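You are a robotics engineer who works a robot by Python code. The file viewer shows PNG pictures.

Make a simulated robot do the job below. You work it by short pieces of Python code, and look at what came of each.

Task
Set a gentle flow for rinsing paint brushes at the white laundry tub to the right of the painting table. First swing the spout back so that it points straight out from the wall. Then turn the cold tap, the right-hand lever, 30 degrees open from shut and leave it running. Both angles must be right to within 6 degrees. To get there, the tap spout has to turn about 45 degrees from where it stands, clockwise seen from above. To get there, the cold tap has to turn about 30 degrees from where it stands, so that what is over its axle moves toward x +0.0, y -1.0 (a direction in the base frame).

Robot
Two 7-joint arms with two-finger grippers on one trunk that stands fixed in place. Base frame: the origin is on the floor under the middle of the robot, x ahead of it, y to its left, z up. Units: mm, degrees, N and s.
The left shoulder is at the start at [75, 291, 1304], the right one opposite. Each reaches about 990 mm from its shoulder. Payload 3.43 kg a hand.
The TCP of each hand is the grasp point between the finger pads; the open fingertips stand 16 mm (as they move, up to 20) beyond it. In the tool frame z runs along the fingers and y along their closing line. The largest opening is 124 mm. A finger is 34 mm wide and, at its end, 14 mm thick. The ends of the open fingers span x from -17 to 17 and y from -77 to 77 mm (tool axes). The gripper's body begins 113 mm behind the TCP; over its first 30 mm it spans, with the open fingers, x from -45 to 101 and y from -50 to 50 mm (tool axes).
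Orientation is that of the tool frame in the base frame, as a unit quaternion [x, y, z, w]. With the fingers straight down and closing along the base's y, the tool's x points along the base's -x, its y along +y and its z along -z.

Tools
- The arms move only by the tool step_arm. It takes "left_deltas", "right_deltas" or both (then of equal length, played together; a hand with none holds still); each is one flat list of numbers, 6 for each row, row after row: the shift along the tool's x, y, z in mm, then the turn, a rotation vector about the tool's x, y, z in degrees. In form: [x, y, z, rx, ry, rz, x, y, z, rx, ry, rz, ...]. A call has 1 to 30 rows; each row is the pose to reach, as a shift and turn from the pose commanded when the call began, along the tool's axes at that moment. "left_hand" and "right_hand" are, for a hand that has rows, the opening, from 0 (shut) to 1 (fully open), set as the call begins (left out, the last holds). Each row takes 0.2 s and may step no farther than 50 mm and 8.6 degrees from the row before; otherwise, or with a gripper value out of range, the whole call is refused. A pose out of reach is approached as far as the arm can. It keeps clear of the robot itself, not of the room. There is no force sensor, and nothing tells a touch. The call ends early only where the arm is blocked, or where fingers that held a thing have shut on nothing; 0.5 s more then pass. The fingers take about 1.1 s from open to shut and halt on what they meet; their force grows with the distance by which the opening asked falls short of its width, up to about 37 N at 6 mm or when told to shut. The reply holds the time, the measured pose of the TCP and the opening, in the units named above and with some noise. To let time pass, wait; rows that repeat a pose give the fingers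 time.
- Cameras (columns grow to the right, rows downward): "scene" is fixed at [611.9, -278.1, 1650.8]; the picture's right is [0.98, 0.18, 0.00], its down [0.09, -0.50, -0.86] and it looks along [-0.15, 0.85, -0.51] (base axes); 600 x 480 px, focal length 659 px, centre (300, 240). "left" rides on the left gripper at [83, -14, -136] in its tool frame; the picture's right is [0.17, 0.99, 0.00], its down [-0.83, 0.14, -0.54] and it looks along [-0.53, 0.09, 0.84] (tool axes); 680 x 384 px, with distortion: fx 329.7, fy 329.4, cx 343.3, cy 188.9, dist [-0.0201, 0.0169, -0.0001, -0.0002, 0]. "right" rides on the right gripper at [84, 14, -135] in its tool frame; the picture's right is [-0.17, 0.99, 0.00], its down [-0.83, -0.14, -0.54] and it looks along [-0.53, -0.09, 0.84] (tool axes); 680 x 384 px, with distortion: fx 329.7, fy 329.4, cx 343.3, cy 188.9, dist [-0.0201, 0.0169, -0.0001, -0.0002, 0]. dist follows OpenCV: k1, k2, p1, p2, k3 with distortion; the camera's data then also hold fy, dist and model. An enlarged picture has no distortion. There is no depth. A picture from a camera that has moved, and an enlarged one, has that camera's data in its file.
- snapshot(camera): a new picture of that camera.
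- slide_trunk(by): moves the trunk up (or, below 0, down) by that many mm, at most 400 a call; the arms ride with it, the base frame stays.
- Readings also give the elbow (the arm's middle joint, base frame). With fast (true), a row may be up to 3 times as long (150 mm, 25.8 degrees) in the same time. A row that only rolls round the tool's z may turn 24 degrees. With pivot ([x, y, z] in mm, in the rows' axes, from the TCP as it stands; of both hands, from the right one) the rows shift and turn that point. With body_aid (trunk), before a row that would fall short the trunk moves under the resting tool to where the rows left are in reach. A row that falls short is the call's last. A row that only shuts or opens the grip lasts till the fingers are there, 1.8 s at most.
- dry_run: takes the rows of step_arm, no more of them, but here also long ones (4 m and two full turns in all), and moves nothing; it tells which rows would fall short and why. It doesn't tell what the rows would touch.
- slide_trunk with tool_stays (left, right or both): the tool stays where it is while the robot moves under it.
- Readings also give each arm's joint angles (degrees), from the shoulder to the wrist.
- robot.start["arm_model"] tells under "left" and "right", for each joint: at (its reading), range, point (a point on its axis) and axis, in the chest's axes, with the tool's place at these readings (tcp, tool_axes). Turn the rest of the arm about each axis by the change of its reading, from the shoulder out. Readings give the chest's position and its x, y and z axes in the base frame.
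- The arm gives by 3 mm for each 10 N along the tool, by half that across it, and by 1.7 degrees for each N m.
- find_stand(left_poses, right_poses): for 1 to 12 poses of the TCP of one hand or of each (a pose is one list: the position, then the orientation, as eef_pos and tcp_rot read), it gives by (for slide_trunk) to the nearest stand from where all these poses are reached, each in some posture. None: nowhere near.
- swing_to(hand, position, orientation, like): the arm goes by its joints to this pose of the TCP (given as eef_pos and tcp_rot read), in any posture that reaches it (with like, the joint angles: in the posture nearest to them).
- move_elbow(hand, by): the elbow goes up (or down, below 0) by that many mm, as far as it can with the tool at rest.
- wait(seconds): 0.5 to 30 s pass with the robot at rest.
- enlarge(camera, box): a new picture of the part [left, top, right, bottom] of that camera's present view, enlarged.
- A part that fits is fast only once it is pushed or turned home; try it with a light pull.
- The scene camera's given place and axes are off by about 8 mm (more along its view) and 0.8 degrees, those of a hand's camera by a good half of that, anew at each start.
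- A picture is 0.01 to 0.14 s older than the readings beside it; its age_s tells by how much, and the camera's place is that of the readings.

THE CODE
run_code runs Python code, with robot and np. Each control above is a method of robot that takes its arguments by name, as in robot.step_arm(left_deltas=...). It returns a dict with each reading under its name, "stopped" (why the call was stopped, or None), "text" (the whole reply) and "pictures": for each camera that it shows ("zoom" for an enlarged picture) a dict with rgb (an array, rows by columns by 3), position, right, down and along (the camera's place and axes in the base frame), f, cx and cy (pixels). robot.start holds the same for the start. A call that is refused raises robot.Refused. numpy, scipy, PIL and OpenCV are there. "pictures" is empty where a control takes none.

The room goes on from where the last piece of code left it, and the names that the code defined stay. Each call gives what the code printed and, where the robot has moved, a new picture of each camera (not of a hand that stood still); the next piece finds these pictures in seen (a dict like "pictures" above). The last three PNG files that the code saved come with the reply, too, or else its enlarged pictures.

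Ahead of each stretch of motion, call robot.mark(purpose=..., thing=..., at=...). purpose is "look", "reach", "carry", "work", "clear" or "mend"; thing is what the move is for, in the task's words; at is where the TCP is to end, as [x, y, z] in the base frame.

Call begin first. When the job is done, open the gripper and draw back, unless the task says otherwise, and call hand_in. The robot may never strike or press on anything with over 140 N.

Request:
begin()

```text
The code runs in /workdir/runs/start0.
time_s: 0.0
left_eef_pos: [214.1, 711.6, 1297.8]
left_tcp_rot: [0.0, 1.0, 0.0, 0.0]
left_gripper_width: 124.2
left_joint angles: [49.1, 144.0, -33.7, 96.9, -83.6, 48.1, 72.6]
left_elbow: [-14.4, 531.0, 1593.7]
right_eef_pos: [428.8, 59.6, 1280.5]
right_tcp_rot: [0.001, 1.0, 0.001, 0.0]
right_gripper_width: 124.0
right_joint angles: [169.6, -6.1, -103.0, 88.3, -71.0, 53.0, -172.5]
right_elbow: [309.4, -219.3, 1603.8]
trunk travel left (down, up): [-460.0, 131.0]
chest position: [57.7, -0.4, 1313.4]
chest axes: [[0.8932, 0.0, -0.4498], [0.0, 1.0, 0.0], [0.4498, 0.0, 0.8932]]
at 0 s; pictures: scene, right, left
```

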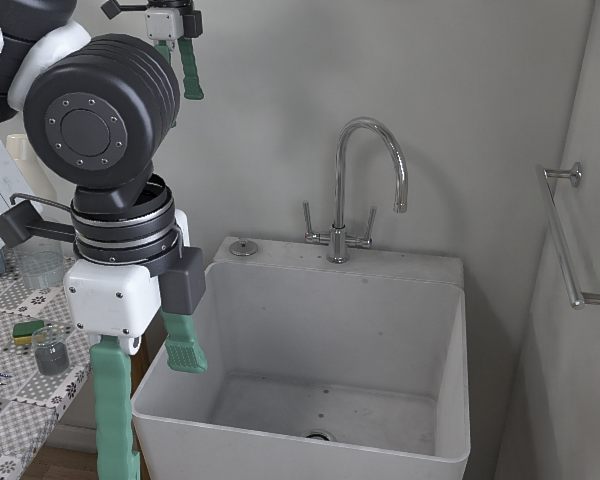

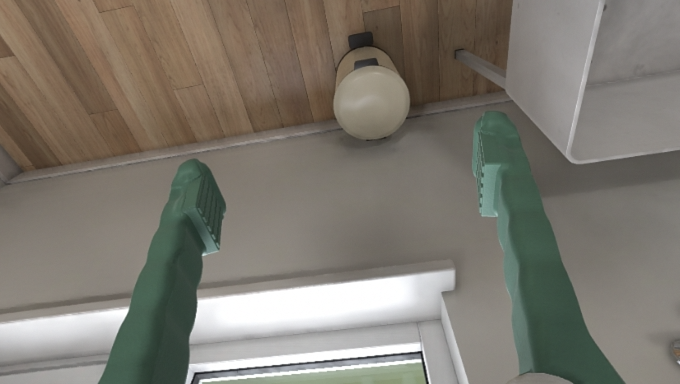

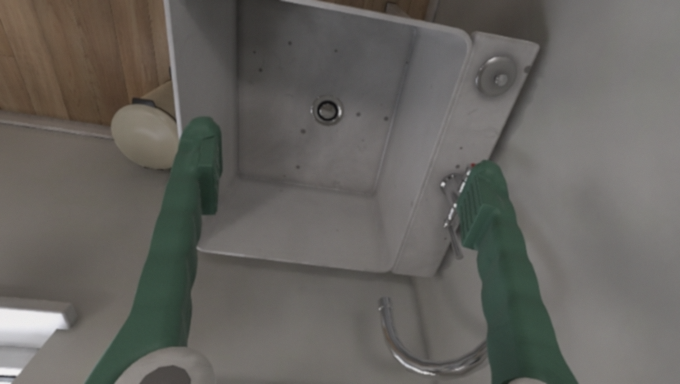

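```python
from PIL import Image
import json
s=robot.start
for k,v in s.items():
    if k not in('pictures',): print(k, v)
for c,p in s['pictures'].items():
    print(c,{k:v for k,v in p.items() if k!='rgb'})
z1=robot.enlarge(camera='scene',box=[280,100,440,280])['pictures']['zoom']
print({k:v for k,v in z1.items() if k!='rgb'}, z1['rgb'].shape)
Image.fromarray(z1['rgb']).save('z1.png')
z2=robot.enlarge(camera='left',box=[360,140,560,384])['pictures']['zoom']
print({k:v for k,v in z2.items() if k!='rgb'}, z2['rgb'].shape)
Image.fromarray(z2['rgb']).save('z2.png')
```

```text
stopped None
text time_s: 0.0
left_eef_pos: [214.1, 711.6, 1297.8]
left_tcp_rot: [0.0, 1.0, 0.0, 0.0]
left_gripper_width: 124.2
left_joint angles: [49.1, 144.0, -33.7, 96.9, -83.6, 48.1, 72.6]
left_elbow: [-14.4, 531.0, 1593.7]
right_eef_pos: [428.8, 59.6, 1280.5]
right_tcp_rot: [0.001, 1.0, 0.001, 0.0]
right_gripper_width: 124.0
right_joint angles: [169.6, -6.1, -103.0, 88.3, -71.0, 53.0, -172.5]
right_elbow: [309.4, -219.3, 1603.8]
trunk travel left (down, up): [-460.0, 131.0]
chest position: [57.7, -0.4, 1313.4]
chest axes: [[0.8932, 0.0, -0.4498], [0.0, 1.0, 0.0], [0.4498, 0.0, 0.8932]]
time_s 0.0
left_eef_pos [214.1, 711.6, 1297.8]
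left_tcp_rot [0.0, 1.0, 0.0, 0.0]
left_gripper_width 124.2
left_joint angles [49.1, 144.0, -33.7, 96.9, -83.6, 48.1, 72.6]
left_elbow [-14.4, 531.0, 1593.7]
right_eef_pos [428.8, 59.6, 1280.5]
right_tcp_rot [0.001, 1.0, 0.001, 0.0]
right_gripper_width 124.0
right_joint angles [169.6, -6.1, -103.0, 88.3, -71.0, 53.0, -172.5]
right_elbow [309.4, -219.3, 1603.8]
trunk travel left (down, up) [-460.0, 131.0]
chest position [57.7, -0.4, 1313.4]
chest axes [[0.8932, 0.0, -0.4498], [0.0, 1.0, 0.0], [0.4498, 0.0, 0.8932]]
arm_model {'left': {'at': [49.12, 144.03, -33.66, 96.88, -83.65, 48.14, 72.65], 'range': [[-66.0, 170.0], [-23.0, 147.0], [-147.0, 147.0], [2.0, 144.0], [-84.0, 84.0], [-115.0, 115.0], [-172.0, 172.0]], 'point': [[20.0, 216.0, 0.0], [20.0, 291.0, 0.0], [-50.6, 358.8, 61.2], [-190.1, 531.4, 217.2], [29.5, 655.0, 331.8], [37.7, 712.0, 276.0], [62.4, 712.0, 226.8]], 'axis': [[0.0, -1.0, 0.0], [0.6545, 0.0, 0.756], [0.6119, -0.5874, -0.5297], [0.0068, 0.6736, -0.7391], [0.5127, -0.6369, -0.5758], [-0.8525, -0.2982, -0.4293], [-0.4498, 0.0, 0.8931]], 'slides': [False, False, False, False, False, False, False], 'tcp': [147.9, 712.0, 57.2], 'tool_axes': [[-0.8931, 0.0, -0.4498], [0.0, 1.0, 0.0], [0.4498, 0.0, -0.8931]]}, 'right': {'at': [169.6, -6.08, -103.03, 88.29, -70.96, 52.97, -172.46], 'range': [[-66.0, 170.0], [-23.0, 147.0], [-147.0, 147.0], [2.0, 144.0], [-84.0, 84.0], [-115.0, 115.0], [-172.0, 172.0]], 'point': [[20.0, -216.1, 0.0], [20.0, -291.0, 0.0], [40.7, -278.7, 112.9], [95.6, -219.1, 371.8], [158.5, 50.5, 372.2], [237.0, 58.9, 357.7], [261.8, 59.0, 308.6]], 'axis': [[0.0, -1.0, 0.0], [0.9836, 0.0, -0.1806], [0.1796, 0.106, 0.978], [-0.9625, 0.2242, 0.1524], [0.1735, 0.0771, 0.9818], [-0.117, 0.9915, -0.0572], [0.4504, 0.0016, -0.8928]], 'slides': [False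, False, False, False, False, False, False], 'tcp': [347.3, 59.3, 138.9], 'tool_axes': [[-0.8928, 0.0011, -0.4504], [0.0002, 1.0, 0.002], [0.4504, 0.0016, -0.8928]]}}
scene {'position': array([ 611.9, -278.1, 1650.8]), 'right': array([0.984 , 0.1783, 0.    ]), 'down': array([ 0.0909, -0.5013, -0.8605]), 'along': array([-0.1535,  0.8467, -0.5095]), 'f': 659.4, 'cx': 300.0, 'cy': 240.0, 'age_s': 0.046}
right {'position': array([ 346.6,   73.5, 1416.8]), 'right': array([0.1655, 0.9862, 0.0012]), 'down': array([ 0.8304, -0.14  ,  0.5393]), 'along': array([ 0.532 , -0.0882, -0.8421]), 'f': 329.7, 'cx': 343.3, 'cy': 188.9, 'fy': 329.4, 'dist': array([-0.0201,  0.0169, -0.0001, -0.0002,  0.    ]), 'model': 'radial', 'age_s': 0.037}
left {'position': array([ 132.5,  698.1, 1434.8]), 'right': array([-0.1652,  0.9863, -0.    ]), 'down': array([0.831 , 0.1393, 0.5386]), 'along': array([ 0.5312,  0.089 , -0.8426]), 'f': 329.7, 'cx': 343.3, 'cy': 188.9, 'fy': 329.4, 'dist': array([-0.0201,  0.0169, -0.0001, -0.0002,  0.    ]), 'model': 'radial', 'age_s': 0.035}
{'position': array([ 611.9, -278.1, 1650.8]), 'right': array([0.984 , 0.1783, 0.    ]), 'down': array([ 0.0909, -0.5013, -0.8605]), 'along': array([-0.1535,  0.8467, -0.5095]), 'f': 1758.4, 'cx': 140.0, 'cy': 373.3, 'age_s': 0.046} (480, 600, 3)
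{'position': array([ 132.5,  698.1, 1434.8]), 'right': array([-0.1652,  0.9863, -0.    ]), 'down': array([0.831 , 0.1393, 0.5386]), 'along': array([ 0.5312,  0.089 , -0.8426]), 'f': 516.5, 'cx': 156.0, 'cy': 77.0, 'age_s': 0.035} (385, 680, 3)
at 0 s; pictures: z1.png, z2.png
```

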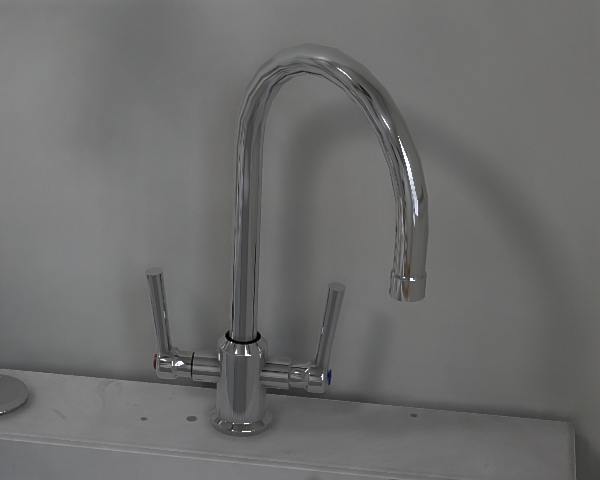

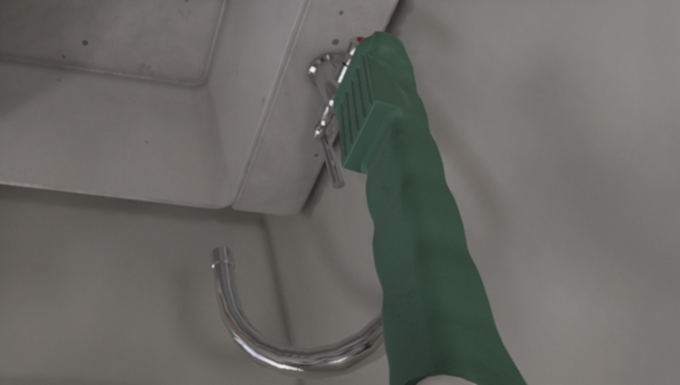

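```python
def Z(cam,box,name):
    z=robot.enlarge(camera=cam,box=box)['pictures']['zoom']
    Image.fromarray(z['rgb']).save(name+'.png'); print(name,z['f'],z['cx'],z['cy'],z['rgb'].shape); return z
za=Z('scene',[290,185,415,285],'za')
zb=Z('left',[350,270,530,372],'zb')
zc=Z('left',[370,150,570,280],'zc')
```

```text
za 3165.1 48.0 264.0 (480, 600, 3)
zb 1229.7 -23.1 -303.2 (385, 680, 3)
zc 969.3 -34.8 115.0 (385, 680, 3)
at 0 s; pictures: za.png, zb.png, zc.png
```

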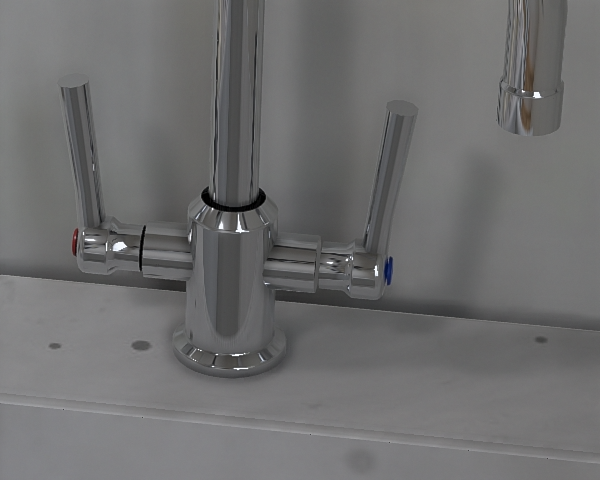

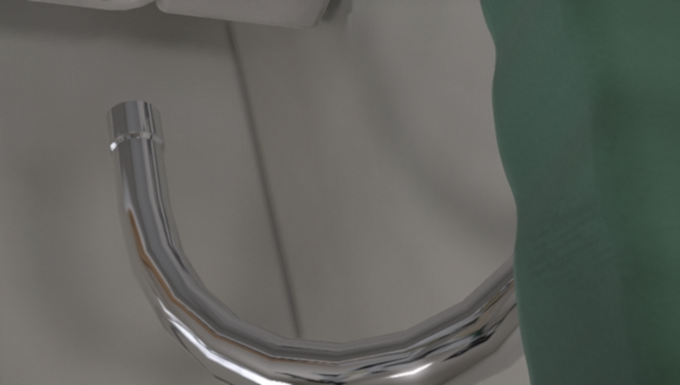

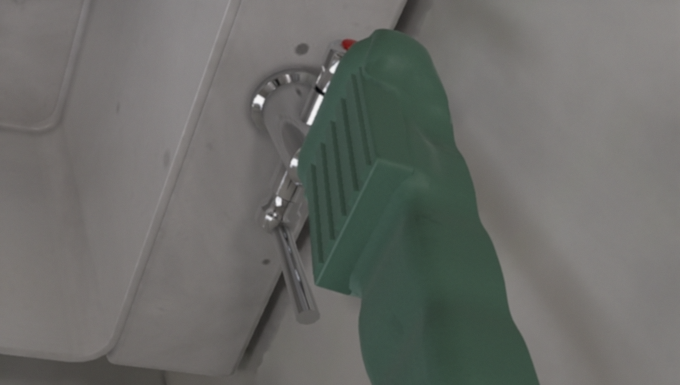

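```python
import cv2
def ray(p,u,v):
    if 'dist' in p:
        K=np.array([[p['f'],0,p['cx']],[0,p['fy'],p['cy']],[0,0,1]])
        x,y=cv2.undistortPoints(np.array([[[u,v]]],float),K,np.array(p['dist']))[0,0]
    else: x,y=(u-p['cx'])/p['f'],(v-p['cy'])/p['f']
    d=np.array(p['along'])+x*np.array(p['right'])+y*np.array(p['down'])
    return np.array(p['position'],float),d/np.linalg.norm(d)
def tri(*rs):
    A=np.zeros((3,3));b=np.zeros(3)
    for o,d in rs:
        M=np.eye(3)-np.outer(d,d);A+=M;b+=M@o
    X=np.linalg.solve(A,b)
    return X.round(1),[round(float(np.linalg.norm(np.cross(X-o,d))),1) for o,d in rs]
def proj(p,X):
    X=np.atleast_2d(X).astype(float)-p['position']
    c=np.stack([X@p['right'],X@p['down'],X@p['along']],1)
    if 'dist' in p:
        K=np.array([[p['f'],0,p['cx']],[0,p['fy'],p['cy']],[0,0,1]])
        return cv2.projectPoints(c,np.zeros(3),np.zeros(3),K,np.array(p['dist']))[0][:,0]
    return np.stack([p['cx']+p['f']*c[:,0]/c[:,2],p['cy']+p['f']*c[:,1]/c[:,2]],1)
def onz(r,z):
    o,d=r; return (o+d*(z-o[2])/d[2]).round(1)
S0=s['pictures']['scene'];L0=s['pictures']['left'];R0=s['pictures']['right']
print('tip collar',tri(ray(za,531,91),ray(zb,137,143)))
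print('lever top',tri(ray(za,402,106),ray(zc,308,317)))
print('lever hub',tri(ray(za,369,274),ray(zc,276,213)))
print('red',tri(ray(za,75,241),ray(zc,349,44)))
print('spot',tri(ray(za,141,346),ray(zc,301,49)))
print('spot2',tri(ray(za,541,340),ray(zc,265,262)))
print('base',tri(ray(za,230,347),ray(zc,288,105)))
print('plug',tri(ray(S0,243,245),ray(L0,500,78)))
print('drain',tri(ray(S0,319,439),ray(L0,327,110)))
print('back right corner',tri(ray(S0,461,259),ray(L0,433,276)))
print('back left corner',tri(ray(S0,226,236),ray(L0,539,44)))
print('front right corner',tri(ray(S0,466,458),ray(L0,197,249),ray(R0,572,162)))
```

```text
tip collar (array([ 599.6,  853.3, 1066.6]), [3.8, 3.8])
lever top (array([540.5, 993.1, 980.6]), [5.3, 5.3])
lever hub (array([528.8, 993.5, 889.8]), [6.9, 6.9])
red (array([388.4, 991.8, 894. ]), [8.0, 8.0])
spot (array([421.5, 987.7, 841.9]), [7.8, 7.8])
spot2 (array([ 611.2, 1026.2,  843. ]), [6.4, 6.4])
base (array([464.8, 992.8, 843.8]), [6.5, 6.5])
plug (array([237.5, 996.1, 850.6]), [8.6, 8.6])
drain (array([458.3, 711.9, 550.3]), [17.1, 17.1])
back right corner (array([ 743. , 1040.3,  839.2]), [7.2, 7.2])
back left corner (array([ 178.4, 1045.1,  839.6]), [12.0, 12.0])
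front right corner (array([724.1, 452.1, 855.2]), [12.7, 7.2, 13.7])
at 0 s; pictures: none, as the robot has not moved
```

```python
from scipy.spatial.transform import Rotation as Rot, Slerp
zh=Z('scene',[0,0,300,480],'zh')
zl=Z('scene',[80,0,240,128],'zl')
zs=Z('scene',[310,105,450,217],'zs')
def ori(az,tilt,roll=0):
    a,t=np.radians([az,tilt])
    z=np.array([np.cos(a)*np.cos(t),np.sin(a)*np.cos(t),-np.sin(t)])
    x=np.array([np.cos(a)*np.sin(t),np.sin(a)*np.sin(t),np.cos(t)])
    return Rot.from_matrix(np.stack([x,np.cross(z,x),z],1))*Rot.from_euler('z',roll,degrees=True)
def P(p,R): return [float(v) for v in p]+[float(v) for v in R.as_quat()]
for name,ps in dict(sp=[P([600,853,1090],ori(95,10)),P([465,799,1090],ori(50,10))],
   lv=[P([538,993,965],ori(90,15)),P([538,955,955],ori(90,-15))],
   lv2=[P([538,993,965],ori(100,22)),P([538,955,955],ori(100,-8))],
   lv3=[P([538,993,965],ori(105,30)),P([538,955,955],ori(103,0))]).items():
    print(name,robot.find_stand(left_poses=ps)['text'])
```

```text
zh 659.4 300.0 240.0 (480, 600, 3)
zl 2472.7 825.0 900.0 (480, 600, 3)
zs 2826.0 -42.9 578.6 (480, 600, 3)
sp by: -300.0
lv by: -300.0
lv2 by: -400.0
lv3 by: -400.0
at 0 s; pictures: scene, zh.png, zl.png, zs.png
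```

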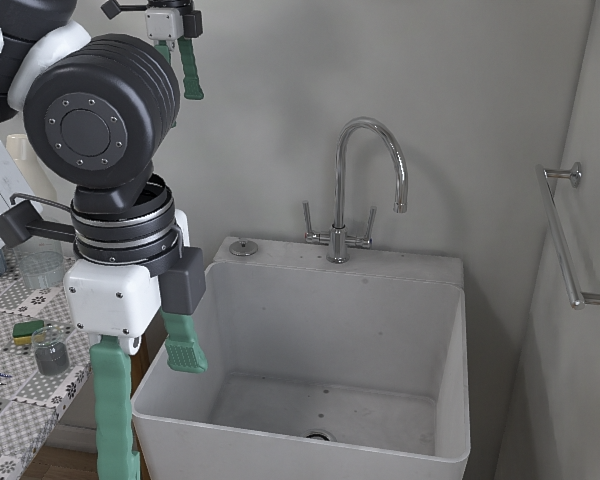

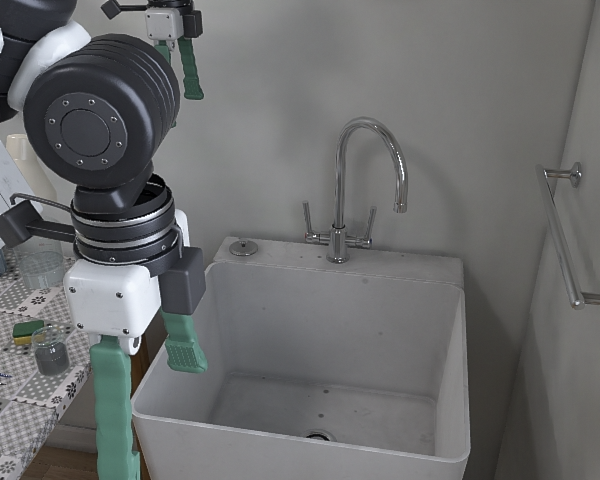

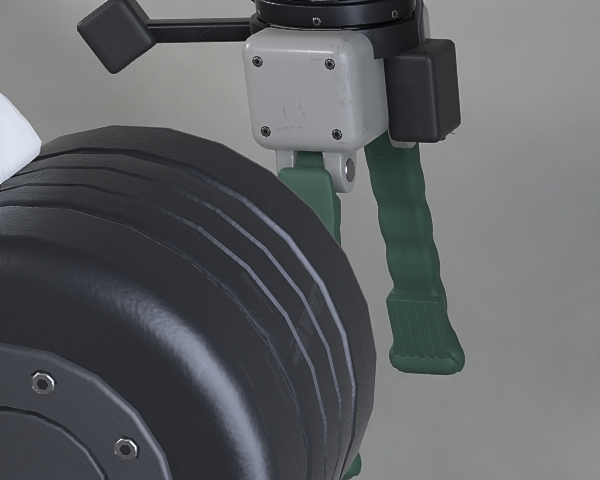

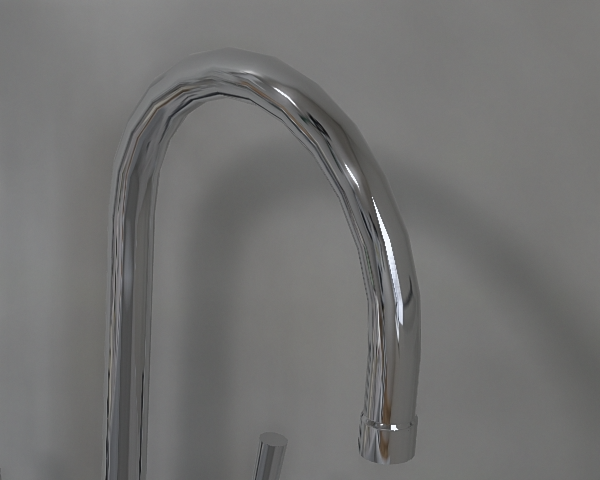

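```python
AM=s['arm_model']
def fk(q,chest_p,chest_ax,side='left'):
    m=AM[side]; T=np.eye(4); pts=[]
    for i in range(7):
        p=np.array(m['point'][i]);a=np.array(m['axis'][i]);a=a/np.linalg.norm(a)
        pts.append((T@np.r_[p,1])[:3])
        R=Rot.from_rotvec(a*np.radians(q[i]-m['at'][i])).as_matrix()
        M=np.eye(4);M[:3,:3]=R;M[:3,3]=p-R@p;T=T@M
    tcp=(T@np.r_[m['tcp'],1])[:3];Rt=T[:3,:3]@np.array(m['tool_axes']).T
    C=np.array(chest_ax).T
    return np.array(chest_p)+C@tcp, C@Rt, np.array(chest_p)+np.array(pts)@C.T
print(fk(s['left_joint angles'],s['chest position'],s['chest axes']))
for e in (2,10,20,30,45):
    q=list(s['left_joint angles']);q[3]=e
    _,_,pt=fk(q,s['chest position'],s['chest axes']);print(e,np.linalg.norm(pt[5]-pt[1]))
def FS(ps):
    try: return robot.find_stand(left_poses=ps)['text']
    except Exception as e: return str(e)
for az in (60,70,80,90,100):
    for t in (0,15,30,45):
        print(az,t,'lever',FS([P([538,993,965],ori(az,t))]),FS([P([538,955,955],Rot.from_euler('x',30,degrees=True)*ori(az,t))]),'spout',FS([P([600,853,1090],ori(az,t))]),FS([P([465,799,1090],ori(az-45,t))]))
```

```text
(array([ 215.51626254,  711.78015803, 1297.49026229]), array([[-1.00003576e+00,  1.43135513e-03, -6.01305395e-04],
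       [ 1.43121157e-03,  9.99998975e-01,  2.65939719e-05],
       [ 6.01342844e-04,  2.57356748e-05, -1.00003678e+00]]), array([[  75.564     ,  215.6       , 1304.404     ],
       [  75.564     ,  290.6       , 1304.404     ],
       [  40.07552309,  358.44891231, 1390.80327469],
       [ -14.25944146,  531.17261844, 1592.81012647],
       [ 233.42644045,  654.79805206, 1596.04794589],
       [ 215.66019676,  711.77370919, 1542.49034035],
       [ 215.55649653,  711.77521271, 1487.43489589]]))
2 674.5177184147911
10 676.5850674610577
20 674.7009462195109
30 667.8688897608581
45 648.4814661210754
60 0 lever by: -200.0 by: -300.0 spout by: 0.0 by: 0.0
60 15 lever by: -200.0 by: -200.0 spout by: 0.0 by: 0.0
60 30 lever by: -300.0 by: -200.0 spout by: 0.0 by: 0.0
60 45 lever by: -200.0 by: -100.0 spout by: -100.0 by: 0.0
70 0 lever by: -300.0 by: -300.0 spout by: 0.0 by: 0.0
70 15 lever by: -200.0 by: -200.0 spout by: 0.0 by: 0.0
70 30 lever by: -300.0 by: -200.0 spout by: 0.0 by: 0.0
70 45 lever by: -200.0 by: -200.0 spout by: -100.0 by: 0.0
80 0 lever by: -300.0 by: -400.0 spout by: -100.0 by: 0.0
80 15 lever by: -300.0 by: -300.0 spout by: -100.0 by: 0.0
80 30 lever by: -300.0 by: -200.0 spout by: -100.0 by: 0.0
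80 45 lever by: -200.0 by: -200.0 spout by: -100.0 by: 0.0
90 0 lever by: -400.0 by: -400.0 spout by: -200.0 by: 0.0
90 15 lever by: -300.0 by: -300.0 spout by: -200.0 by: 0.0
90 30 lever by: -300.0 by: -300.0 spout by: -200.0 by: 0.0
90 45 lever by: -200.0 by: -300.0 spout by: -100.0 by: 0.0
100 0 lever by: -400.0 by: -400.0 spout by: -300.0 by: 0.0
100 15 lever by: -400.0 by: -400.0 spout by: -300.0 by: 0.0
100 30 lever by: -300.0 by: -400.0 spout by: -200.0 by: 0.0
100 45 lever by: -200.0 by: -400.0 spout by: -100.0 by: 0.0
at 0 s; pictures: scene
```

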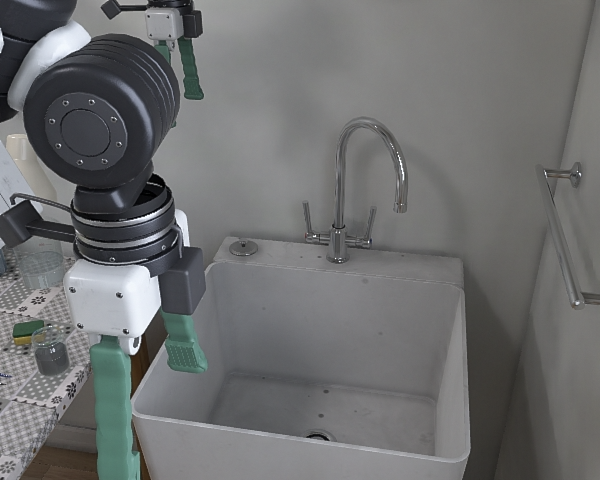

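```python
from scipy.optimize import least_squares
def BY(ps):
    r=robot.find_stand(left_poses=ps); return r.get('by')
import time
t0=time.time()
for (p,R) in (([538,993,965],ori(95,15)),([538,955,955],Rot.from_euler('x',30,degrees=True)*ori(95,15)),([538,993,965],ori(95,22)),([538,955,955],Rot.from_euler('x',30,degrees=True)*ori(95,22))):
    print([(d,BY([P(np.array(p)+d*np.array([.6,.8,0]),R)])) for d in (-40,-20,-10,0,10,20,30,40,60)])
print(time.time()-t0)
```

```text
[(-40, -300.0), (-20, -300.0), (-10, -400.0), (0, -400.0), (10, -400.0), (20, -400.0), (30, -400.0), (40, -400.0), (60, -400.0)]
[(-40, -300.0), (-20, -300.0), (-10, -300.0), (0, -400.0), (10, -400.0), (20, -400.0), (30, -400.0), (40, -400.0), (60, -400.0)]
[(-40, -300.0), (-20, -300.0), (-10, -300.0), (0, -300.0), (10, -300.0), (20, -300.0), (30, -300.0), (40, -300.0), (60, -300.0)]
[(-40, -300.0), (-20, -300.0), (-10, -300.0), (0, -300.0), (10, -400.0), (20, -400.0), (30, -400.0), (40, -400.0), (60, -400.0)]
4.375038385391235
at 0 s; pictures: scene
```

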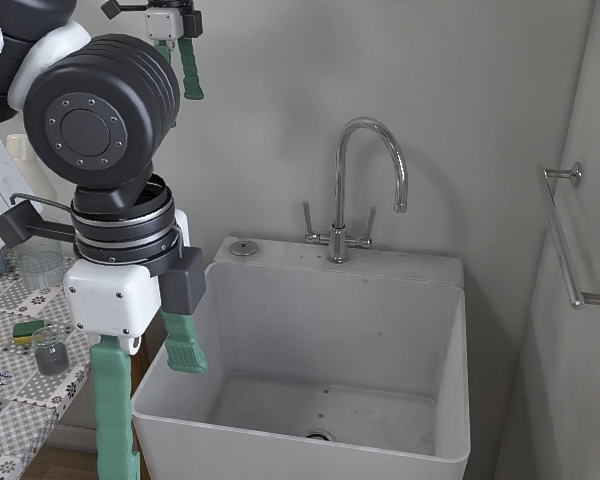

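```python
robot.mark(purpose='reach',thing='tap spout',at=[214,712,1098])
r=robot.slide_trunk(by=-200);print(r['text'])
```

```text
time_s: 3.0
left_eef_pos: [214.1, 711.7, 1097.6]
left_tcp_rot: [-0.001, 1.0, 0.002, 0.003]
left_gripper_width: 124.2
left_joint angles: [65.3, 145.8, -38.2, 100.0, -83.7, 46.9, 70.6]
left_elbow: [-8.0, 523.9, 1393.9]
right_eef_pos: [440.2, 60.2, 1065.3]
right_tcp_rot: [0.001, 1.0, 0.002, -0.025]
right_gripper_width: 124.0
right_joint angles: [169.8, -5.0, -90.7, 90.1, -83.9, 45.0, -172.5]
right_elbow: [392.9, -227.0, 1363.2]
trunk travel left (down, up): [-260.0, 331.0]
chest position: [94.1, 0.3, 1122.4]
chest axes: [[0.7939, 0.0, -0.6081], [0.0, 1.0, -0.0001], [0.6081, 0.0001, 0.7939]]
the right hand was carried 11.0 mm aside
at 3 s; pictures: scene, right, left
```

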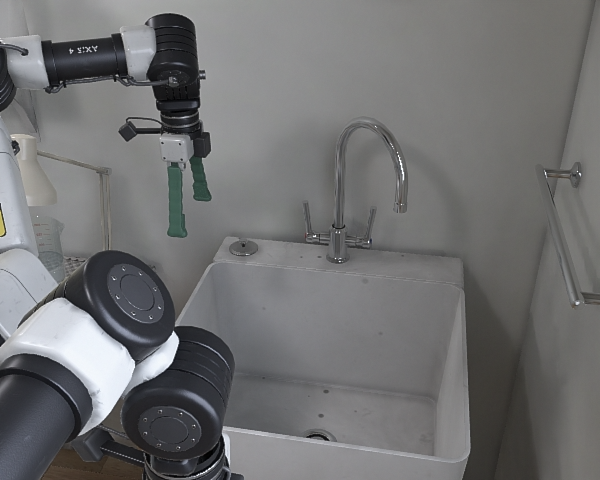

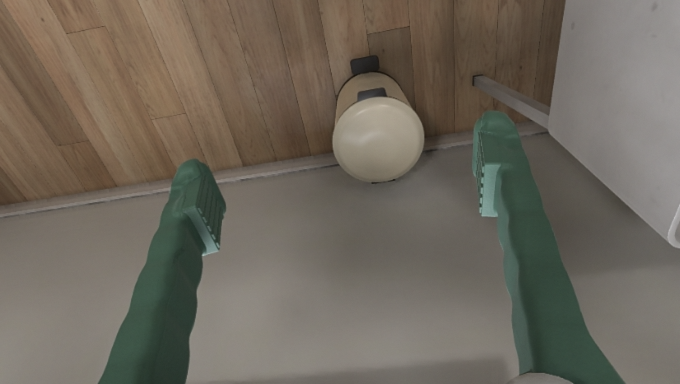

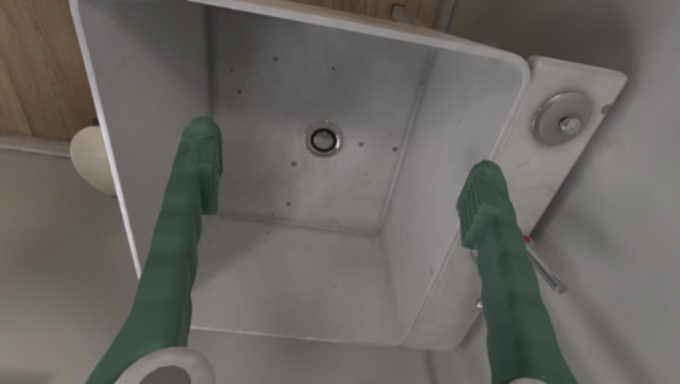

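```python
L1=seen['left'];S1=seen['scene']
rng=np.array(AM['left']['range'],float)
def chest(by):
    k=-by/200; a=np.radians(26.73+k*(37.45-26.73))
    return [57.7+36.4*k,0,1313.4-191*k],[[np.cos(a),0,-np.sin(a)],[0,1,0],[np.sin(a),0,np.cos(a)]]
def ik(p,R,ch,q0,w=1e-3):
    def f(q):
        t,Rt,_=fk(q,*ch)
        return np.r_[t-p,3*np.degrees((Rot.from_matrix(Rt)*R.inv()).as_rotvec()),w*(q-q0)]
    o=least_squares(f,np.clip(q0,rng[:,0]+.1,rng[:,1]-.1),bounds=(rng[:,0],rng[:,1]),max_nfev=40)
    return o.x,np.linalg.norm(o.fun[:6])
np.set_printoptions(precision=1,suppress=True,linewidth=170)
q0=np.array(r['left_joint angles'])
def path(p0,R0,p1,R1,n):
    sl=Slerp([0,1],Rot.concatenate([R0,R1]))
    return [(np.array(p0,float)+(np.array(p1,float)-p0)*t,sl(t)) for t in np.linspace(0,1,n+1)[1:]]
def rows(cur,poses):
    p0,R0=cur;o=[]
    for p,R in poses: o+=list(R0.inv().apply(np.array(p)-p0))+list(np.degrees((R0.inv()*R).as_rotvec()))
    return [float(v) for v in o]
cur=(np.array(r['left_eef_pos']),Rot.from_quat(r['left_tcp_rot']))
for az,t in ((75,20),(85,20)):
    Rg=ori(az,t);pg=np.array([600,853,1090.]);pp=pg-90*Rg.apply([0,0,1])
    ps=path(*cur,pp,Rg,16)+path(pp,Rg,pg,Rg,2)
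    c=np.array([465,993,0.])
    for a in (15,30,45):
        Q=Rot.from_euler('z',-a,degrees=True);ps.append((c+Q.apply(pg-c),Q*Rg))
    q=q0.copy()
    for p,R in ps[1::2]+ps[-1:]:
        q,e=ik(p,R,chest(-200),q);pts=fk(q,*chest(-200))[2];print(p,q,round(e,1),pts[3],pts[5])
    print(robot.dry_run(left_deltas=rows(cur,ps))['text'])
```

```text
[ 259.6  719.2 1100.5] [ 55.9 146.  -30.8 102.  -80.4  41.1  68.9] 0.0 [  38.   519.6 1413. ] [ 280.5  682.5 1341.8]
[ 305.1  726.6 1103.4] [ 46.8 147.  -23.9 103.1 -78.3  34.7  65.8] 0.0 [  87.7  511.5 1426.5] [ 340.3  651.7 1334. ]
[ 350.6  734.1 1106.3] [ 39.  147.  -16.4 103.3 -79.   26.6  61.4] 0.0 [ 132.4  508.2 1428.7] [ 391.1  620.9 1319.8]
[ 396.1  741.5 1109.2] [ 31.8 147.   -9.9 103.3 -80.   17.6  56.2] 0.0 [ 172.7  505.2 1425.3] [ 432.5  592.8 1300.4]
[ 441.6  749.  1112.1] [ 25.5 147.   -4.6 103.2 -80.6   7.9  50.2] 0.0 [ 207.7  502.8 1418. ] [ 464.7  569.6 1277.4]
[ 487.1  756.4 1115. ] [ 20.2 147.   -1.1 102.9 -80.   -2.3  43.2] 0.0 [ 236.5  501.1 1408.5] [ 488.8  553.6 1252.5]
[ 532.6  763.9 1117.9] [ 15.9 147.    0.5 102.5 -77.3 -12.7  34.6] 0.0 [ 258.4  500.4 1398.8] [ 506.1  546.4 1227.6]
[ 578.1  771.3 1120.8] [ 12.9 147.   -0.2 101.8 -71.5 -22.7  23.7] 0.0 [ 273.1  500.7 1390.5] [ 518.6  548.9 1204.6]
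[ 600.  853. 1090.] [  7.2 141.5  -4.6  88.7 -59.8 -24.8  12.9] 0.0 [ 288.6  532.4 1353.1] [ 540.5  630.6 1173.8]
[ 511.9  804.3 1090. ] [ 75.7 120.7 -41.  118.6 -38.  -36.8 -40.9] 0.0 [  18.5  632.5 1265.4] [ 349.2  641.5 1173.9]
[ 461.5  798.5 1090. ] [107.3 126.8 -65.1 119.6 -28.4 -17.6 -66.7] 0.0 [ -79.9  616.5 1194.4] [ 262.2  683.4 1173.9]
every row is in reach
[ 261.4  718.8 1100.5] [ 54.6 145.9 -30.6 101.  -80.8  42.   69.2] 0.0 [  45.1  520.1 1414.2] [ 285.1  685.3 1342. ]
[ 308.7  726.  1103.4] [ 44.1 147.  -23.4 100.6 -79.3  36.8  66.2] 0.0 [ 102.6  511.3 1427.3] [ 350.7  656.8 1334.7]
[ 356.   733.1 1106.3] [ 35.  147.  -15.2  99.1 -81.3  29.5  61.5] 0.0 [ 154.8  507.6 1426.8] [ 408.2  627.5 1321.1]
[ 403.4  740.2 1109.2] [ 26.5 147.   -7.4  97.1 -83.9  21.2  56. ] 0.0 [ 202.   504.1 1418.9] [ 457.2  599.5 1302.4]
[ 450.7  747.4 1112.1] [ 20.5 147.   -2.   96.3 -84.   11.8  50.2] 5.4 [ 234.8  501.5 1408.9] [ 490.6  577.3 1280.4]
[ 498.   754.5 1115. ] [ 14.7 147.    2.5  94.8 -84.    2.   43.1] 8.1 [ 264.9  499.4 1396. ] [ 519.1  560.2 1256.9]
[ 545.3  761.6 1117.9] [  8.7 147.    6.6  92.4 -84.   -8.   34.9] 6.5 [ 294.3  497.5 1379.5] [ 545.9  547.6 1231.6]
[ 592.6  768.7 1120.8] [  2.3 147.   10.5  88.7 -83.9 -18.2  25.8] 0.0 [ 323.3  495.7 1358.6] [ 572.6  539.4 1204.6]
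[ 600.  853. 1090.] [ -1.8 141.6   5.6  78.  -72.8 -21.5  16.3] 0.0 [ 326.8  527.7 1324.9] [ 580.   623.7 1173.8]
[ 511.9  804.3 1090. ] [ 67.7 111.8 -23.8 117.3 -64.5 -46.2 -23.9] 0.0 [  69.3  653.1 1238.2] [ 379.9  615.7 1173.9]
[ 461.5  798.5 1090. ] [106.3 122.5 -59.5 123.2 -40.6 -31.5 -55.3] 0.0 [ -55.2  630.4 1191.7] [ 285.2  650.6 1173.9]
left hand would fall short: row 9, 10, 11, 12, 13, 14, 15, 16 (row 9: joint 2, 5 at its end (1 is at the shoulder); short by 24.0 mm and 7.0 degrees; another posture of the arm reaches the last pose; with body_aid the robot looks for a place from which the rows are in reach)
at 3 s; pictures: scene
```

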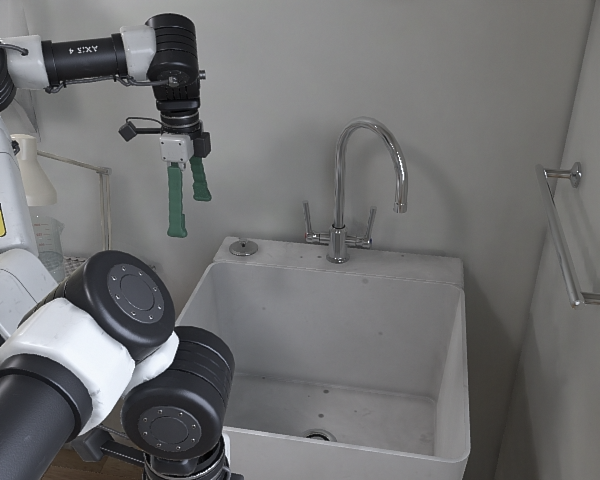

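```python
def segd(X,a,b):
    t=np.clip((X-a)@(b-a)/((b-a)@(b-a)),0,1);return np.linalg.norm(X-a-t[:,None]*(b-a),axis=1).min()
def spout(c,ang,rad=194,zt=1050,zc=1090):
    u=np.array([np.cos(np.radians(ang)),np.sin(np.radians(ang)),0]);c=np.array([c[0],c[1],0.])
    o=[c+[0,0,z] for z in np.linspace(920,zc,12)]
    o+=[c+u*rad/2*(1-np.cos(t))+[0,0,zc+rad/2*np.sin(t)] for t in np.linspace(0,np.pi,25)]
    o+=[c+u*rad+[0,0,z] for z in np.linspace(zc,zt,5)]
    return np.array(o)
SP=spout([465,993],-90)
for by in (-200,-300,-350):
  for az,t in ((90,15),(95,15),(95,25),(100,25)):
    Rg=ori(az,t);pg=np.array([538,993,965.]);h=np.array([530,993,890.]);q=np.array([40,120,-20,60,-50,-30,0.])
    for d,a in ((-200,0),(-100,0),(0,0),(0,15),(0,30)):
        Q=Rot.from_euler('x',a,degrees=True);p=h+Q.apply(pg+d*Rg.apply([0,0,1])-h);R=Q*Rg
        q,e=ik(p,R,chest(by),q);pts=fk(q,*chest(by))[2]
        if d==0 and a!=15: print(by,az,t,a,q,round(e,1),pts[3],pts[5],'clear',round(segd(SP,pts[3],pts[4])),round(segd(SP,pts[4],pts[5])),round(segd(SP,pts[5],p)))
```

```text
-200 90 15 0 [-20.3 134.6  -6.7  63.9 -54.3 -23.3  21.2] 0.0 [ 353.5  567.4 1226. ] [ 538.1  756.4 1028.4] clear 135 87 73
-200 90 15 30 [-49.6 143.2  -3.5  52.4 -76.1 -36.6  51.1] 0.0 [ 418.   523.3 1094.1] [538.  718.9 891.6] clear 217 192 82
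-200 95 15 0 [-25.6 133.    3.8  55.5 -61.5 -23.2  17.4] 0.0 [ 359.7  571.1 1201.3] [ 558.7  757.3 1028.4] clear 145 105 73
-200 95 15 30 [-53.2 142.6   3.4  43.3 -78.2 -35.1  46.2] 0.0 [ 416.2  523.5 1074.5] [558.7 719.6 892. ] clear 221 200 82
-200 95 25 0 [-20.6 133.6  -1.2  54.8 -57.1 -10.2  13.6] 0.0 [ 351.8  569.9 1223.4] [ 557.4  771.8 1068.6] clear 135 96 73
-200 95 25 30 [-41.4 141.7  -0.7  55.9 -73.4 -31.3  44.5] 0.0 [ 412.3  529.6 1137.4] [557.4 712.2 934. ] clear 206 172 82
-200 100 25 0 [-27.4 136.4  -0.3  46.1 -60.2  -3.1  15.2] 0.0 [ 375.7  556.6 1199.6] [ 576.6  774.4 1068.6] clear 151 114 73
-200 100 25 30 [-45.6 144.   -1.4  48.2 -74.3 -23.2  44.8] 0.0 [ 422.5  517.7 1115.9] [576.6 714.4 935.3] clear 218 181 82
-300 90 15 0 [  2.6 131.7  -6.2  68.2 -59.5 -27.1   8.8] 0.0 [ 314.9  580.7 1186. ] [ 538.1  756.4 1028.4] clear 127 87 73
-300 90 15 30 [-24.  140.3  -8.1  67.2 -78.7 -44.   47.9] 0.0 [ 409.1  540.2 1099.4] [538.  718.9 891.6] clear 206 192 82
-300 95 15 0 [ -3.9 133.7  -3.1  61.5 -63.8 -22.5  11.3] 0.0 [ 341.5  570.4 1171.5] [ 558.7  757.3 1028.4] clear 142 105 73
-300 95 15 30 [-27.9 142.   -7.1  60.9 -80.  -37.3  48. ] 0.0 [ 421.5  531.  1082.6] [558.7 719.6 892. ] clear 217 200 82
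-300 95 25 0 [ -1.  134.3  -4.9  57.6 -61.3  -9.6   5.5] 0.0 [ 334.6  568.4 1183.7] [ 557.4  771.8 1068.6] clear 133 96 73
-300 95 25 30 [-17.5 141.   -7.8  68.1 -74.5 -34.3  40.9] 0.0 [ 400.2  536.6 1132.3] [557.4 712.2 934. ] clear 202 172 82
-300 100 25 0 [ -8.  134.8   1.1  48.3 -66.5  -7.3   4.3] 0.0 [ 358.   563.4 1160.1] [ 576.6  774.4 1068.6] clear 145 114 73
-300 100 25 30 [-21.4 141.5  -4.6  61.2 -77.2 -30.   40.8] 0.0 [ 410.4  532.8 1114.9] [576.6 714.4 935.3] clear 209 181 82
-350 90 15 0 [ 12.2 131.9  -6.7  68.5 -61.3 -26.7   3.5] 0.0 [ 301.4  580.1 1159.7] [ 538.1  756.4 1028.5] clear 125 87 73
-350 90 15 30 [-12.1 140.3 -11.6  72.2 -78.2 -45.6  44.5] 0.0 [ 398.7  541.8 1094.9] [538.  718.9 891.6] clear 204 192 82
-350 95 15 0 [  5.3 134.7  -5.3  62.1 -64.8 -21.4   7.2] 0.0 [ 332.9  566.8 1149.4] [ 558.7  757.3 1028.4] clear 142 105 73
-350 95 15 30 [-16.2 141.8 -10.1  66.2 -80.1 -39.3  45.4] 0.0 [ 413.5  533.5 1078.9] [558.7 719.6 892. ] clear 215 200 82
-350 95 25 0 [  7.2 133.   -0.9  55.5 -65.6 -12.   -2.2] 0.0 [ 323.3  572.6 1150.7] [ 557.4  771.8 1068.6] clear 129 96 73
-350 95 25 30 [ -5.7 138.9  -7.   71.1 -76.2 -38.2  35. ] 0.0 [ 379.6  546.7 1120.1] [557.4 712.2 934. ] clear 194 172 82
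-350 100 25 0 [ -0.3 135.5   0.5  47.  -68.5  -6.8  -0.8] 0.0 [ 354.7  560.4 1133.5] [ 576.6  774.4 1068.6] clear 145 114 73
-350 100 25 30 [-10.4 141.2  -6.8  65.1 -77.8 -31.5  37.3] 0.0 [ 399.5  535.2 1105.5] [576.6 714.4 935.3] clear 207 181 82
at 3 s; pictures: none, as the robot has not moved
```

```python
Rg=ori(76,18);pg=np.array([600,853,1092.]);pp=pg-95*Rg.apply([0,0,1])
ps=path(*cur,pp,Rg,15)
d=robot.dry_run(left_deltas=rows(cur,ps))['text'];print(d)
if d.startswith('every'):
    robot.mark(purpose='reach',thing='tap spout',at=[float(v) for v in pp])
    r=robot.step_arm(left_deltas=rows(cur,ps),left_hand=0.6);print(r['text'])
    cmd=(pp,Rg)
```

```text
every row is in reach
time_s: 6.5
left_eef_pos: [577.9, 764.5, 1120.1]
left_tcp_rot: [0.639, 0.496, 0.462, -0.363]
left_gripper_width: 74.4
left_joint angles: [10.9, 146.8, 2.2, 102.3, -75.4, -24.6, 26.7]
left_elbow: [283.6, 499.0, 1384.6]
right_eef_pos: [440.7, 60.4, 1063.7]
right_tcp_rot: [0.001, 1.0, 0.001, -0.026]
right_gripper_width: 124.0
right_joint angles: [169.7, -4.9, -90.7, 90.3, -83.8, 44.9, -172.4]
right_elbow: [390.3, -224.9, 1364.4]
left joints allow a turn about the tool's z of: [190.0, -140.0]
trunk travel left (down, up): [-260.0, 331.0]
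chest position: [94.8, 0.4, 1123.5]
chest axes: [[0.7934, -0.0001, -0.6086], [0.0, 1.0, -0.0001], [0.6086, 0.0, 0.7934]]
at 6 s; pictures: scene, left
```

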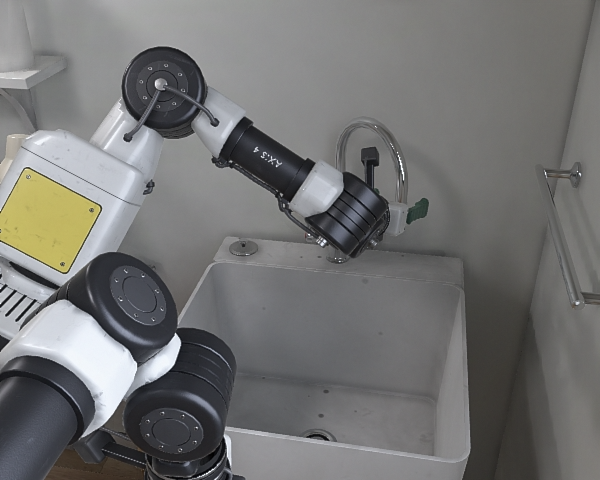

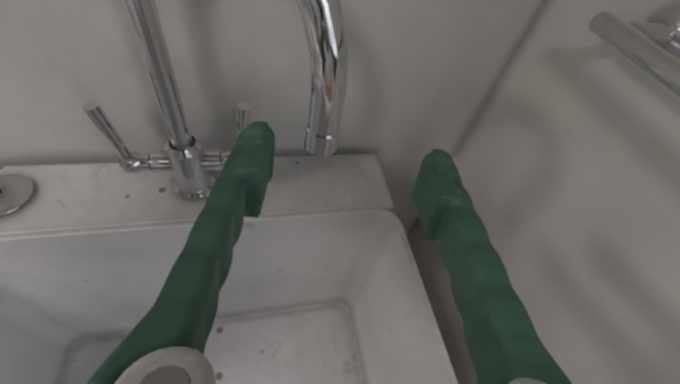

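```python
L2=seen['left'];S2=seen['scene']
zd=Z('left',[70,90,290,214],'zd')
ze=Z('left',[230,80,410,182],'ze')
zf=Z('left',[0,0,420,237],'zf')
```

```text
zd 1012.4 843.6 306.2 (385, 680, 3)
ze 1237.6 427.8 410.6 (385, 680, 3)
zf 532.3 555.0 306.8 (385, 680, 3)
at 6 s; pictures: zd.png, ze.png, zf.png
```

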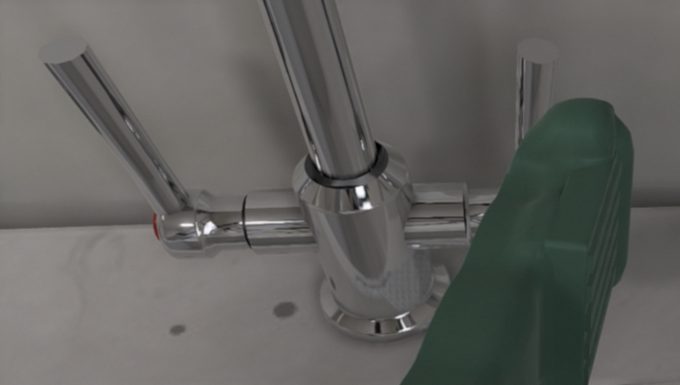

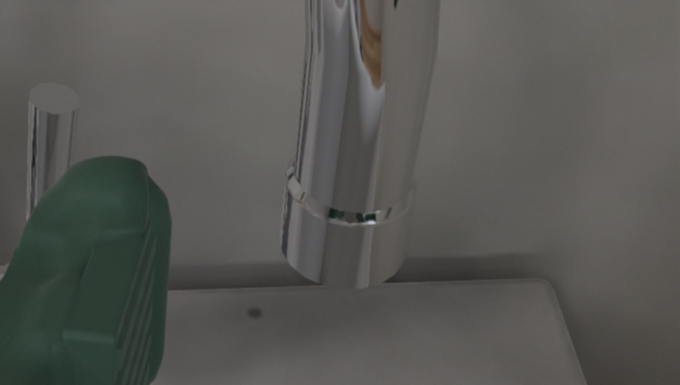

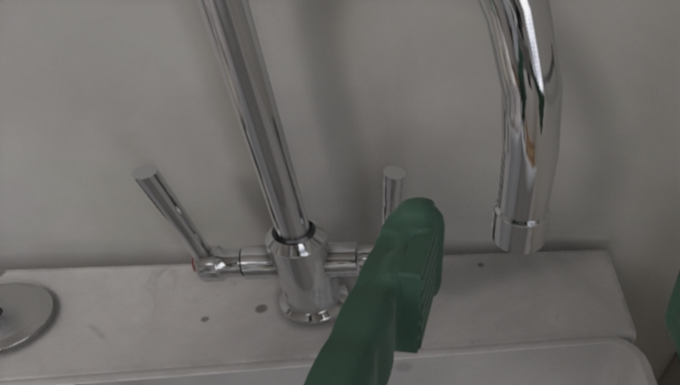

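```python
obs={
'collar0':[('s',za,531,88),('l',zb,137,146),('l',ze,351,185)],
'ltop0':[('s',za,402,106),('l',zc,308,317),('l',zd,538,50)],
'hub':[('s',za,369,274),('l',zc,276,213)],
'htop':[('s',za,73,80),('l',zd,62,50),('l',L1,562,289)],
'red':[('s',za,75,241),('l',zc,349,44),('l',zd,157,227),('l',L1,526,239)],
'spot':[('s',za,141,346),('l',zc,301,49),('l',zd,285,310)],
'spot2':[('s',za,541,340),('l',zc,265,262),('l',ze,254,313)],
'spot3':[('s',za,55,346),('l',zd,178,330)],
'ring':[('s',za,233.5,197),('l',zd,346.5,161)],
'base':[('s',za,230,347),('l',zd,376,301)],
'drain':[('s',S0,319,439),('l',L0,327,110),('l',L1,323,139)],
'plugtop':[('s',S0,243,243),('l',L0,502,79),('l',L1,570,125)],
'b1':[('s',S0,326,391),('l',L0,386,118),('l',L1,395,149)],
'b2':[('s',S0,321,416),('l',L0,358.5,114),('l',L1,361,144)],
}
def corr(p,e):
    M=np.stack([p['right'],p['down'],p['along']],1)
    M2=M@Rot.from_rotvec(np.radians(e[3:])).as_matrix()
    q={k:v for k,v in p.items()};q['position']=p['position']+M@e[:3];q['right'],q['down'],q['along']=M2.T;return q
def BA(obs,extra=None):
    names=list(obs);X0=np.array([tri(*[ray(p,u,v) for c,p,u,v in obs[n]])[0] for n in names])
    def f(x):
        E={'s':x[:6],'l':x[6:12]};X=dict(zip(names,x[12:].reshape(-1,3)));o=[x[:6]/[5,5,8,.5,.5,.5],x[6:12]/[3,3,4,.3,.3,.3]]
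        for n in names:
            for c,p,u,v in obs[n]:
                sg=np.hypot(1.0,p['f']*(0.002 if c=='l' else 0.0003))
                o.append((proj(corr(p,E[c]),X[n])[0]-[u,v])/sg)
        o.append((X['ring']-X['base'])[:2]/1.0)
        if extra: o.append(extra(X,E))
        return np.concatenate(o)
    o=least_squares(f,np.r_[np.zeros(12),X0.ravel()],loss='soft_l1')
    X=dict(zip(names,o.x[12:].reshape(-1,3)));E={'s':o.x[:6],'l':o.x[6:12]}
    with np.printoptions(precision=2): print(E,o.cost)
    for n in names: print(n,X[n],[round(float(np.linalg.norm(proj(corr(p,E[c]),X[n])[0]-[u,v])),1) for c,p,u,v in obs[n]])
    return X,E
X,E=BA(obs)
v=X['collar0']-X['ring'];print(np.hypot(*v[:2]),np.degrees(np.arctan2(v[1],v[0])))
zt=X['spot'][2]
print('back edge',onz(ray(corr(S0,E['s']),226,236),zt),onz(ray(corr(S0,E['s']),461,258),zt))
print(onz(ray(corr(zf,E['l']),10,270),zt),onz(ray(corr(zf,E['l']),604,250),zt))
```

```text
{'s': array([-0.59, -1.78, -9.68,  0.1 , -0.73,  0.15]), 'l': array([-0.77,  1.17,  2.51, -0.23,  0.21, -0.01])} 16.243747490081365
collar0 [ 586.3  848.4 1077.2] [0.6, 1.0, 0.8]
ltop0 [526.4 982.2 994.3] [0.3, 0.3, 0.6]
hub [515.2 983.1 904.9] [0.2, 0.6]
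htop [376.2 980.7 994.7] [0.8, 0.4, 1.1]
red [377.  979.3 910.9] [0.3, 0.5, 0.9, 0.9]
spot [409.5 976.5 858.1] [0.5, 1.0, 0.5]
spot2 [ 596.1 1016.5  857.4] [0.5, 1.1, 1.6]
spot3 [369.3 968.8 858.3] [0.4, 0.8]
ring [451.8 977.3 943.4] [0.8, 3.9]
base [451.5 976.9 861.7] [0.9, 10.5]
drain [445.  707.9 562.6] [4.5, 0.7, 1.9]
plugtop [231.2 981.  875.3] [1.0, 1.8, 0.8]
b1 [444.1 873.2 549.3] [0.1, 0.5, 0.4]
b2 [445.5 794.1 547.1] [0.2, 0.7, 0.5]
186.2625009498023 -43.78946972625144
back edge [ 171.6 1031.8  858.1] [ 726.5 1028.4  858.1]
[ 219.  1030.6  858.1] [ 725.3 1030.9  858.1]
at 6 s; pictures: none, as the robot has not moved
```

```python
def over(p,e,pts,name):
    im=p['rgb'].copy()
    for u,v in proj(corr(p,e),pts):
        if abs(u)<3000 and abs(v)<3000: cv2.circle(im,(int(round(u)),int(round(v))),2,(255,0,0),-1)
    Image.fromarray(im).save(name+'.png')
m=spout([451.5,980.5],-44.4,189,1060,1112)
over(zs,E['s'],m,'o1');over(zf,E['l'],m,'o2');over(zb,E['l'],m,'o3')
```

```text
at 6 s; pictures: o1.png, o2.png, o3.png
```

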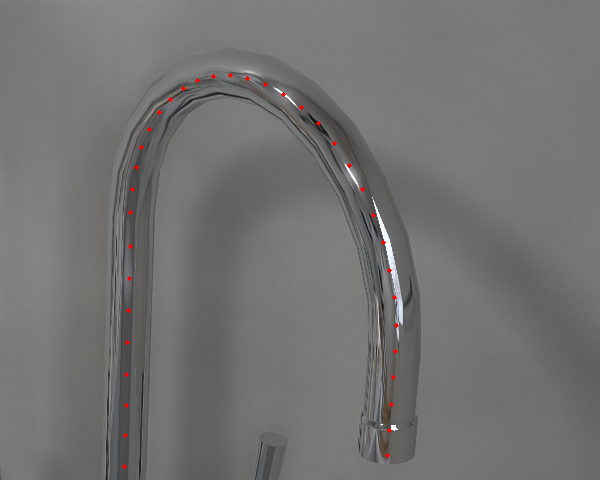

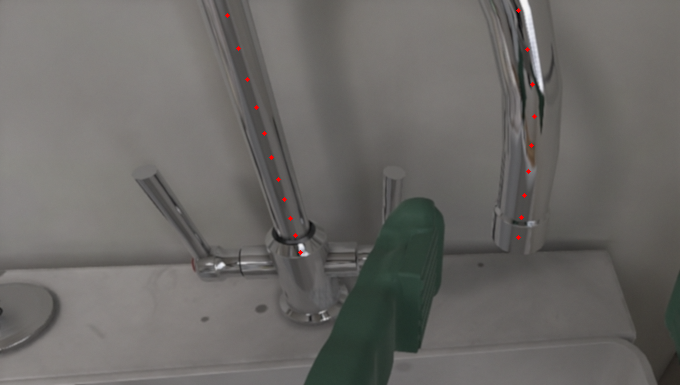

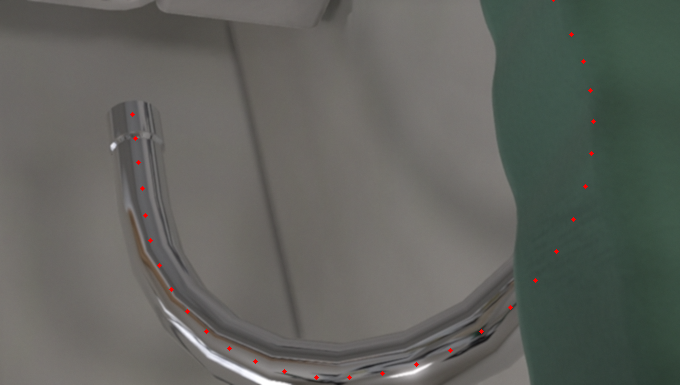

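```python
pg=np.array([586.4,848.3,1102.])+2*Rg.apply([0,0,1])
ps=[(cmd[0]+(pg-cmd[0])*t,Rg) for t in (.3,.6,.85,1)]
robot.mark(purpose='reach',thing='tap spout',at=[float(v) for v in pg])
r=robot.step_arm(left_deltas=rows(cmd,ps));print(r['text'][:150],r['stopped']);cmd=(pg,Rg)
L3=r['pictures']['left']
over(L3,E['l'],m,'o1')
```

```text
time_s: 7.8
left_eef_pos: [586.8, 850.3, 1098.2]
left_tcp_rot: [0.639, 0.498, 0.461, -0.363]
left_gripper_width: 74.4
left_joint angles: [9.2, 136.0,  None
Traceback (most recent call last):
  File "code14", line 6, in <module>
    L3=r['pictures']['left']
       ~~~~~~~~~~~~~^^^^^^^^
KeyError: 'left'
at 8 s; pictures: scene, left
```

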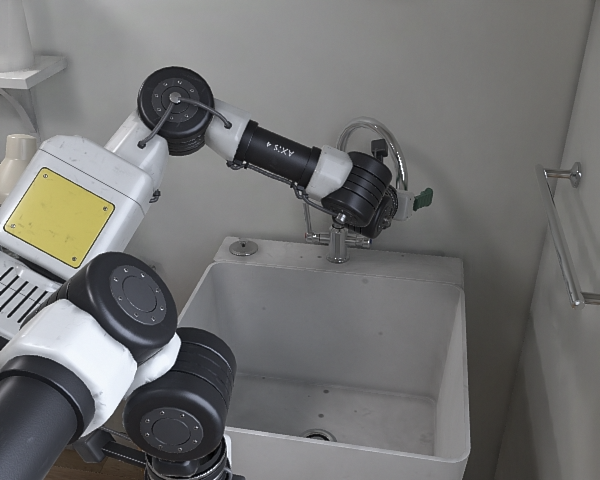

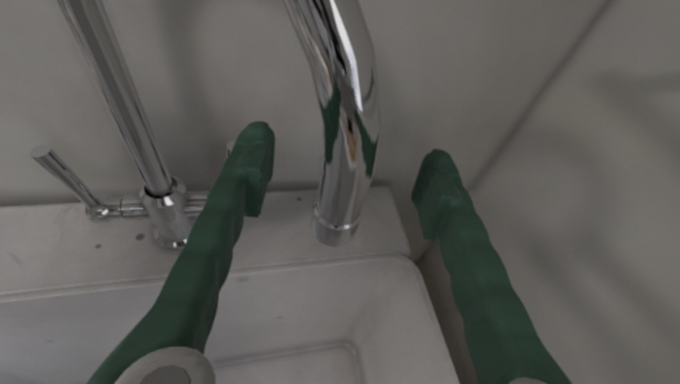

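```python
L3=seen['left'];over(L3,E['l'],m,'o1')
zg=Z('left',[15,130,215,243],'zg')
ax=np.array([451.5,980.5,0])
arc=[]
for a in 45.3*(0.5-0.5*np.cos(np.linspace(0,np.pi,13)[1:])):
    Q=Rot.from_euler('z',-a,degrees=True);arc.append((ax+Q.apply(pg-ax),Q*Rg))
d=robot.dry_run(left_deltas=rows(cmd,arc))['text'];print(d)
print('lamp',tri(ray(corr(S1,E['s']),105,265),(np.array([0,1000,780.]),np.array([1.,0,0]))))
if d.startswith('every'):
    r=robot.step_arm(left_deltas=[0]*6,left_hand=0.1);print(r['text'])
```

```text
zg 1116.1 1114.8 200.5 (385, 680, 3)
every row is in reach
lamp (array([-137.9,  995.2,  773.2]), [8.3, 8.3])
time_s: 8.8
left_eef_pos: [586.6, 850.6, 1099.3]
left_tcp_rot: [0.639, 0.498, 0.46, -0.364]
left_gripper_width: 16.4
left_joint angles: [9.1, 136.0, 2.2, 90.1, -68.4, -31.4, 11.0]
left_elbow: [270.4, 556.5, 1338.4]
right_eef_pos: [440.5, 60.9, 1063.7]
right_tcp_rot: [0.001, 1.0, 0.001, -0.026]
right_gripper_width: 124.0
right_joint angles: [169.7, -4.9, -90.8, 90.2, -83.8, 44.9, -172.5]
right_elbow: [390.3, -224.9, 1364.4]
left joints allow a turn about the tool's z of: [190.0, -170.0]
trunk travel left (down, up): [-260.0, 331.0]
chest position: [94.4, 0.7, 1123.5]
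chest axes: [[0.7937, -0.0002, -0.6083], [0.0, 1.0, -0.0003], [0.6083, 0.0003, 0.7937]]
at 9 s; pictures: scene, left, o1.png, zg.png
```

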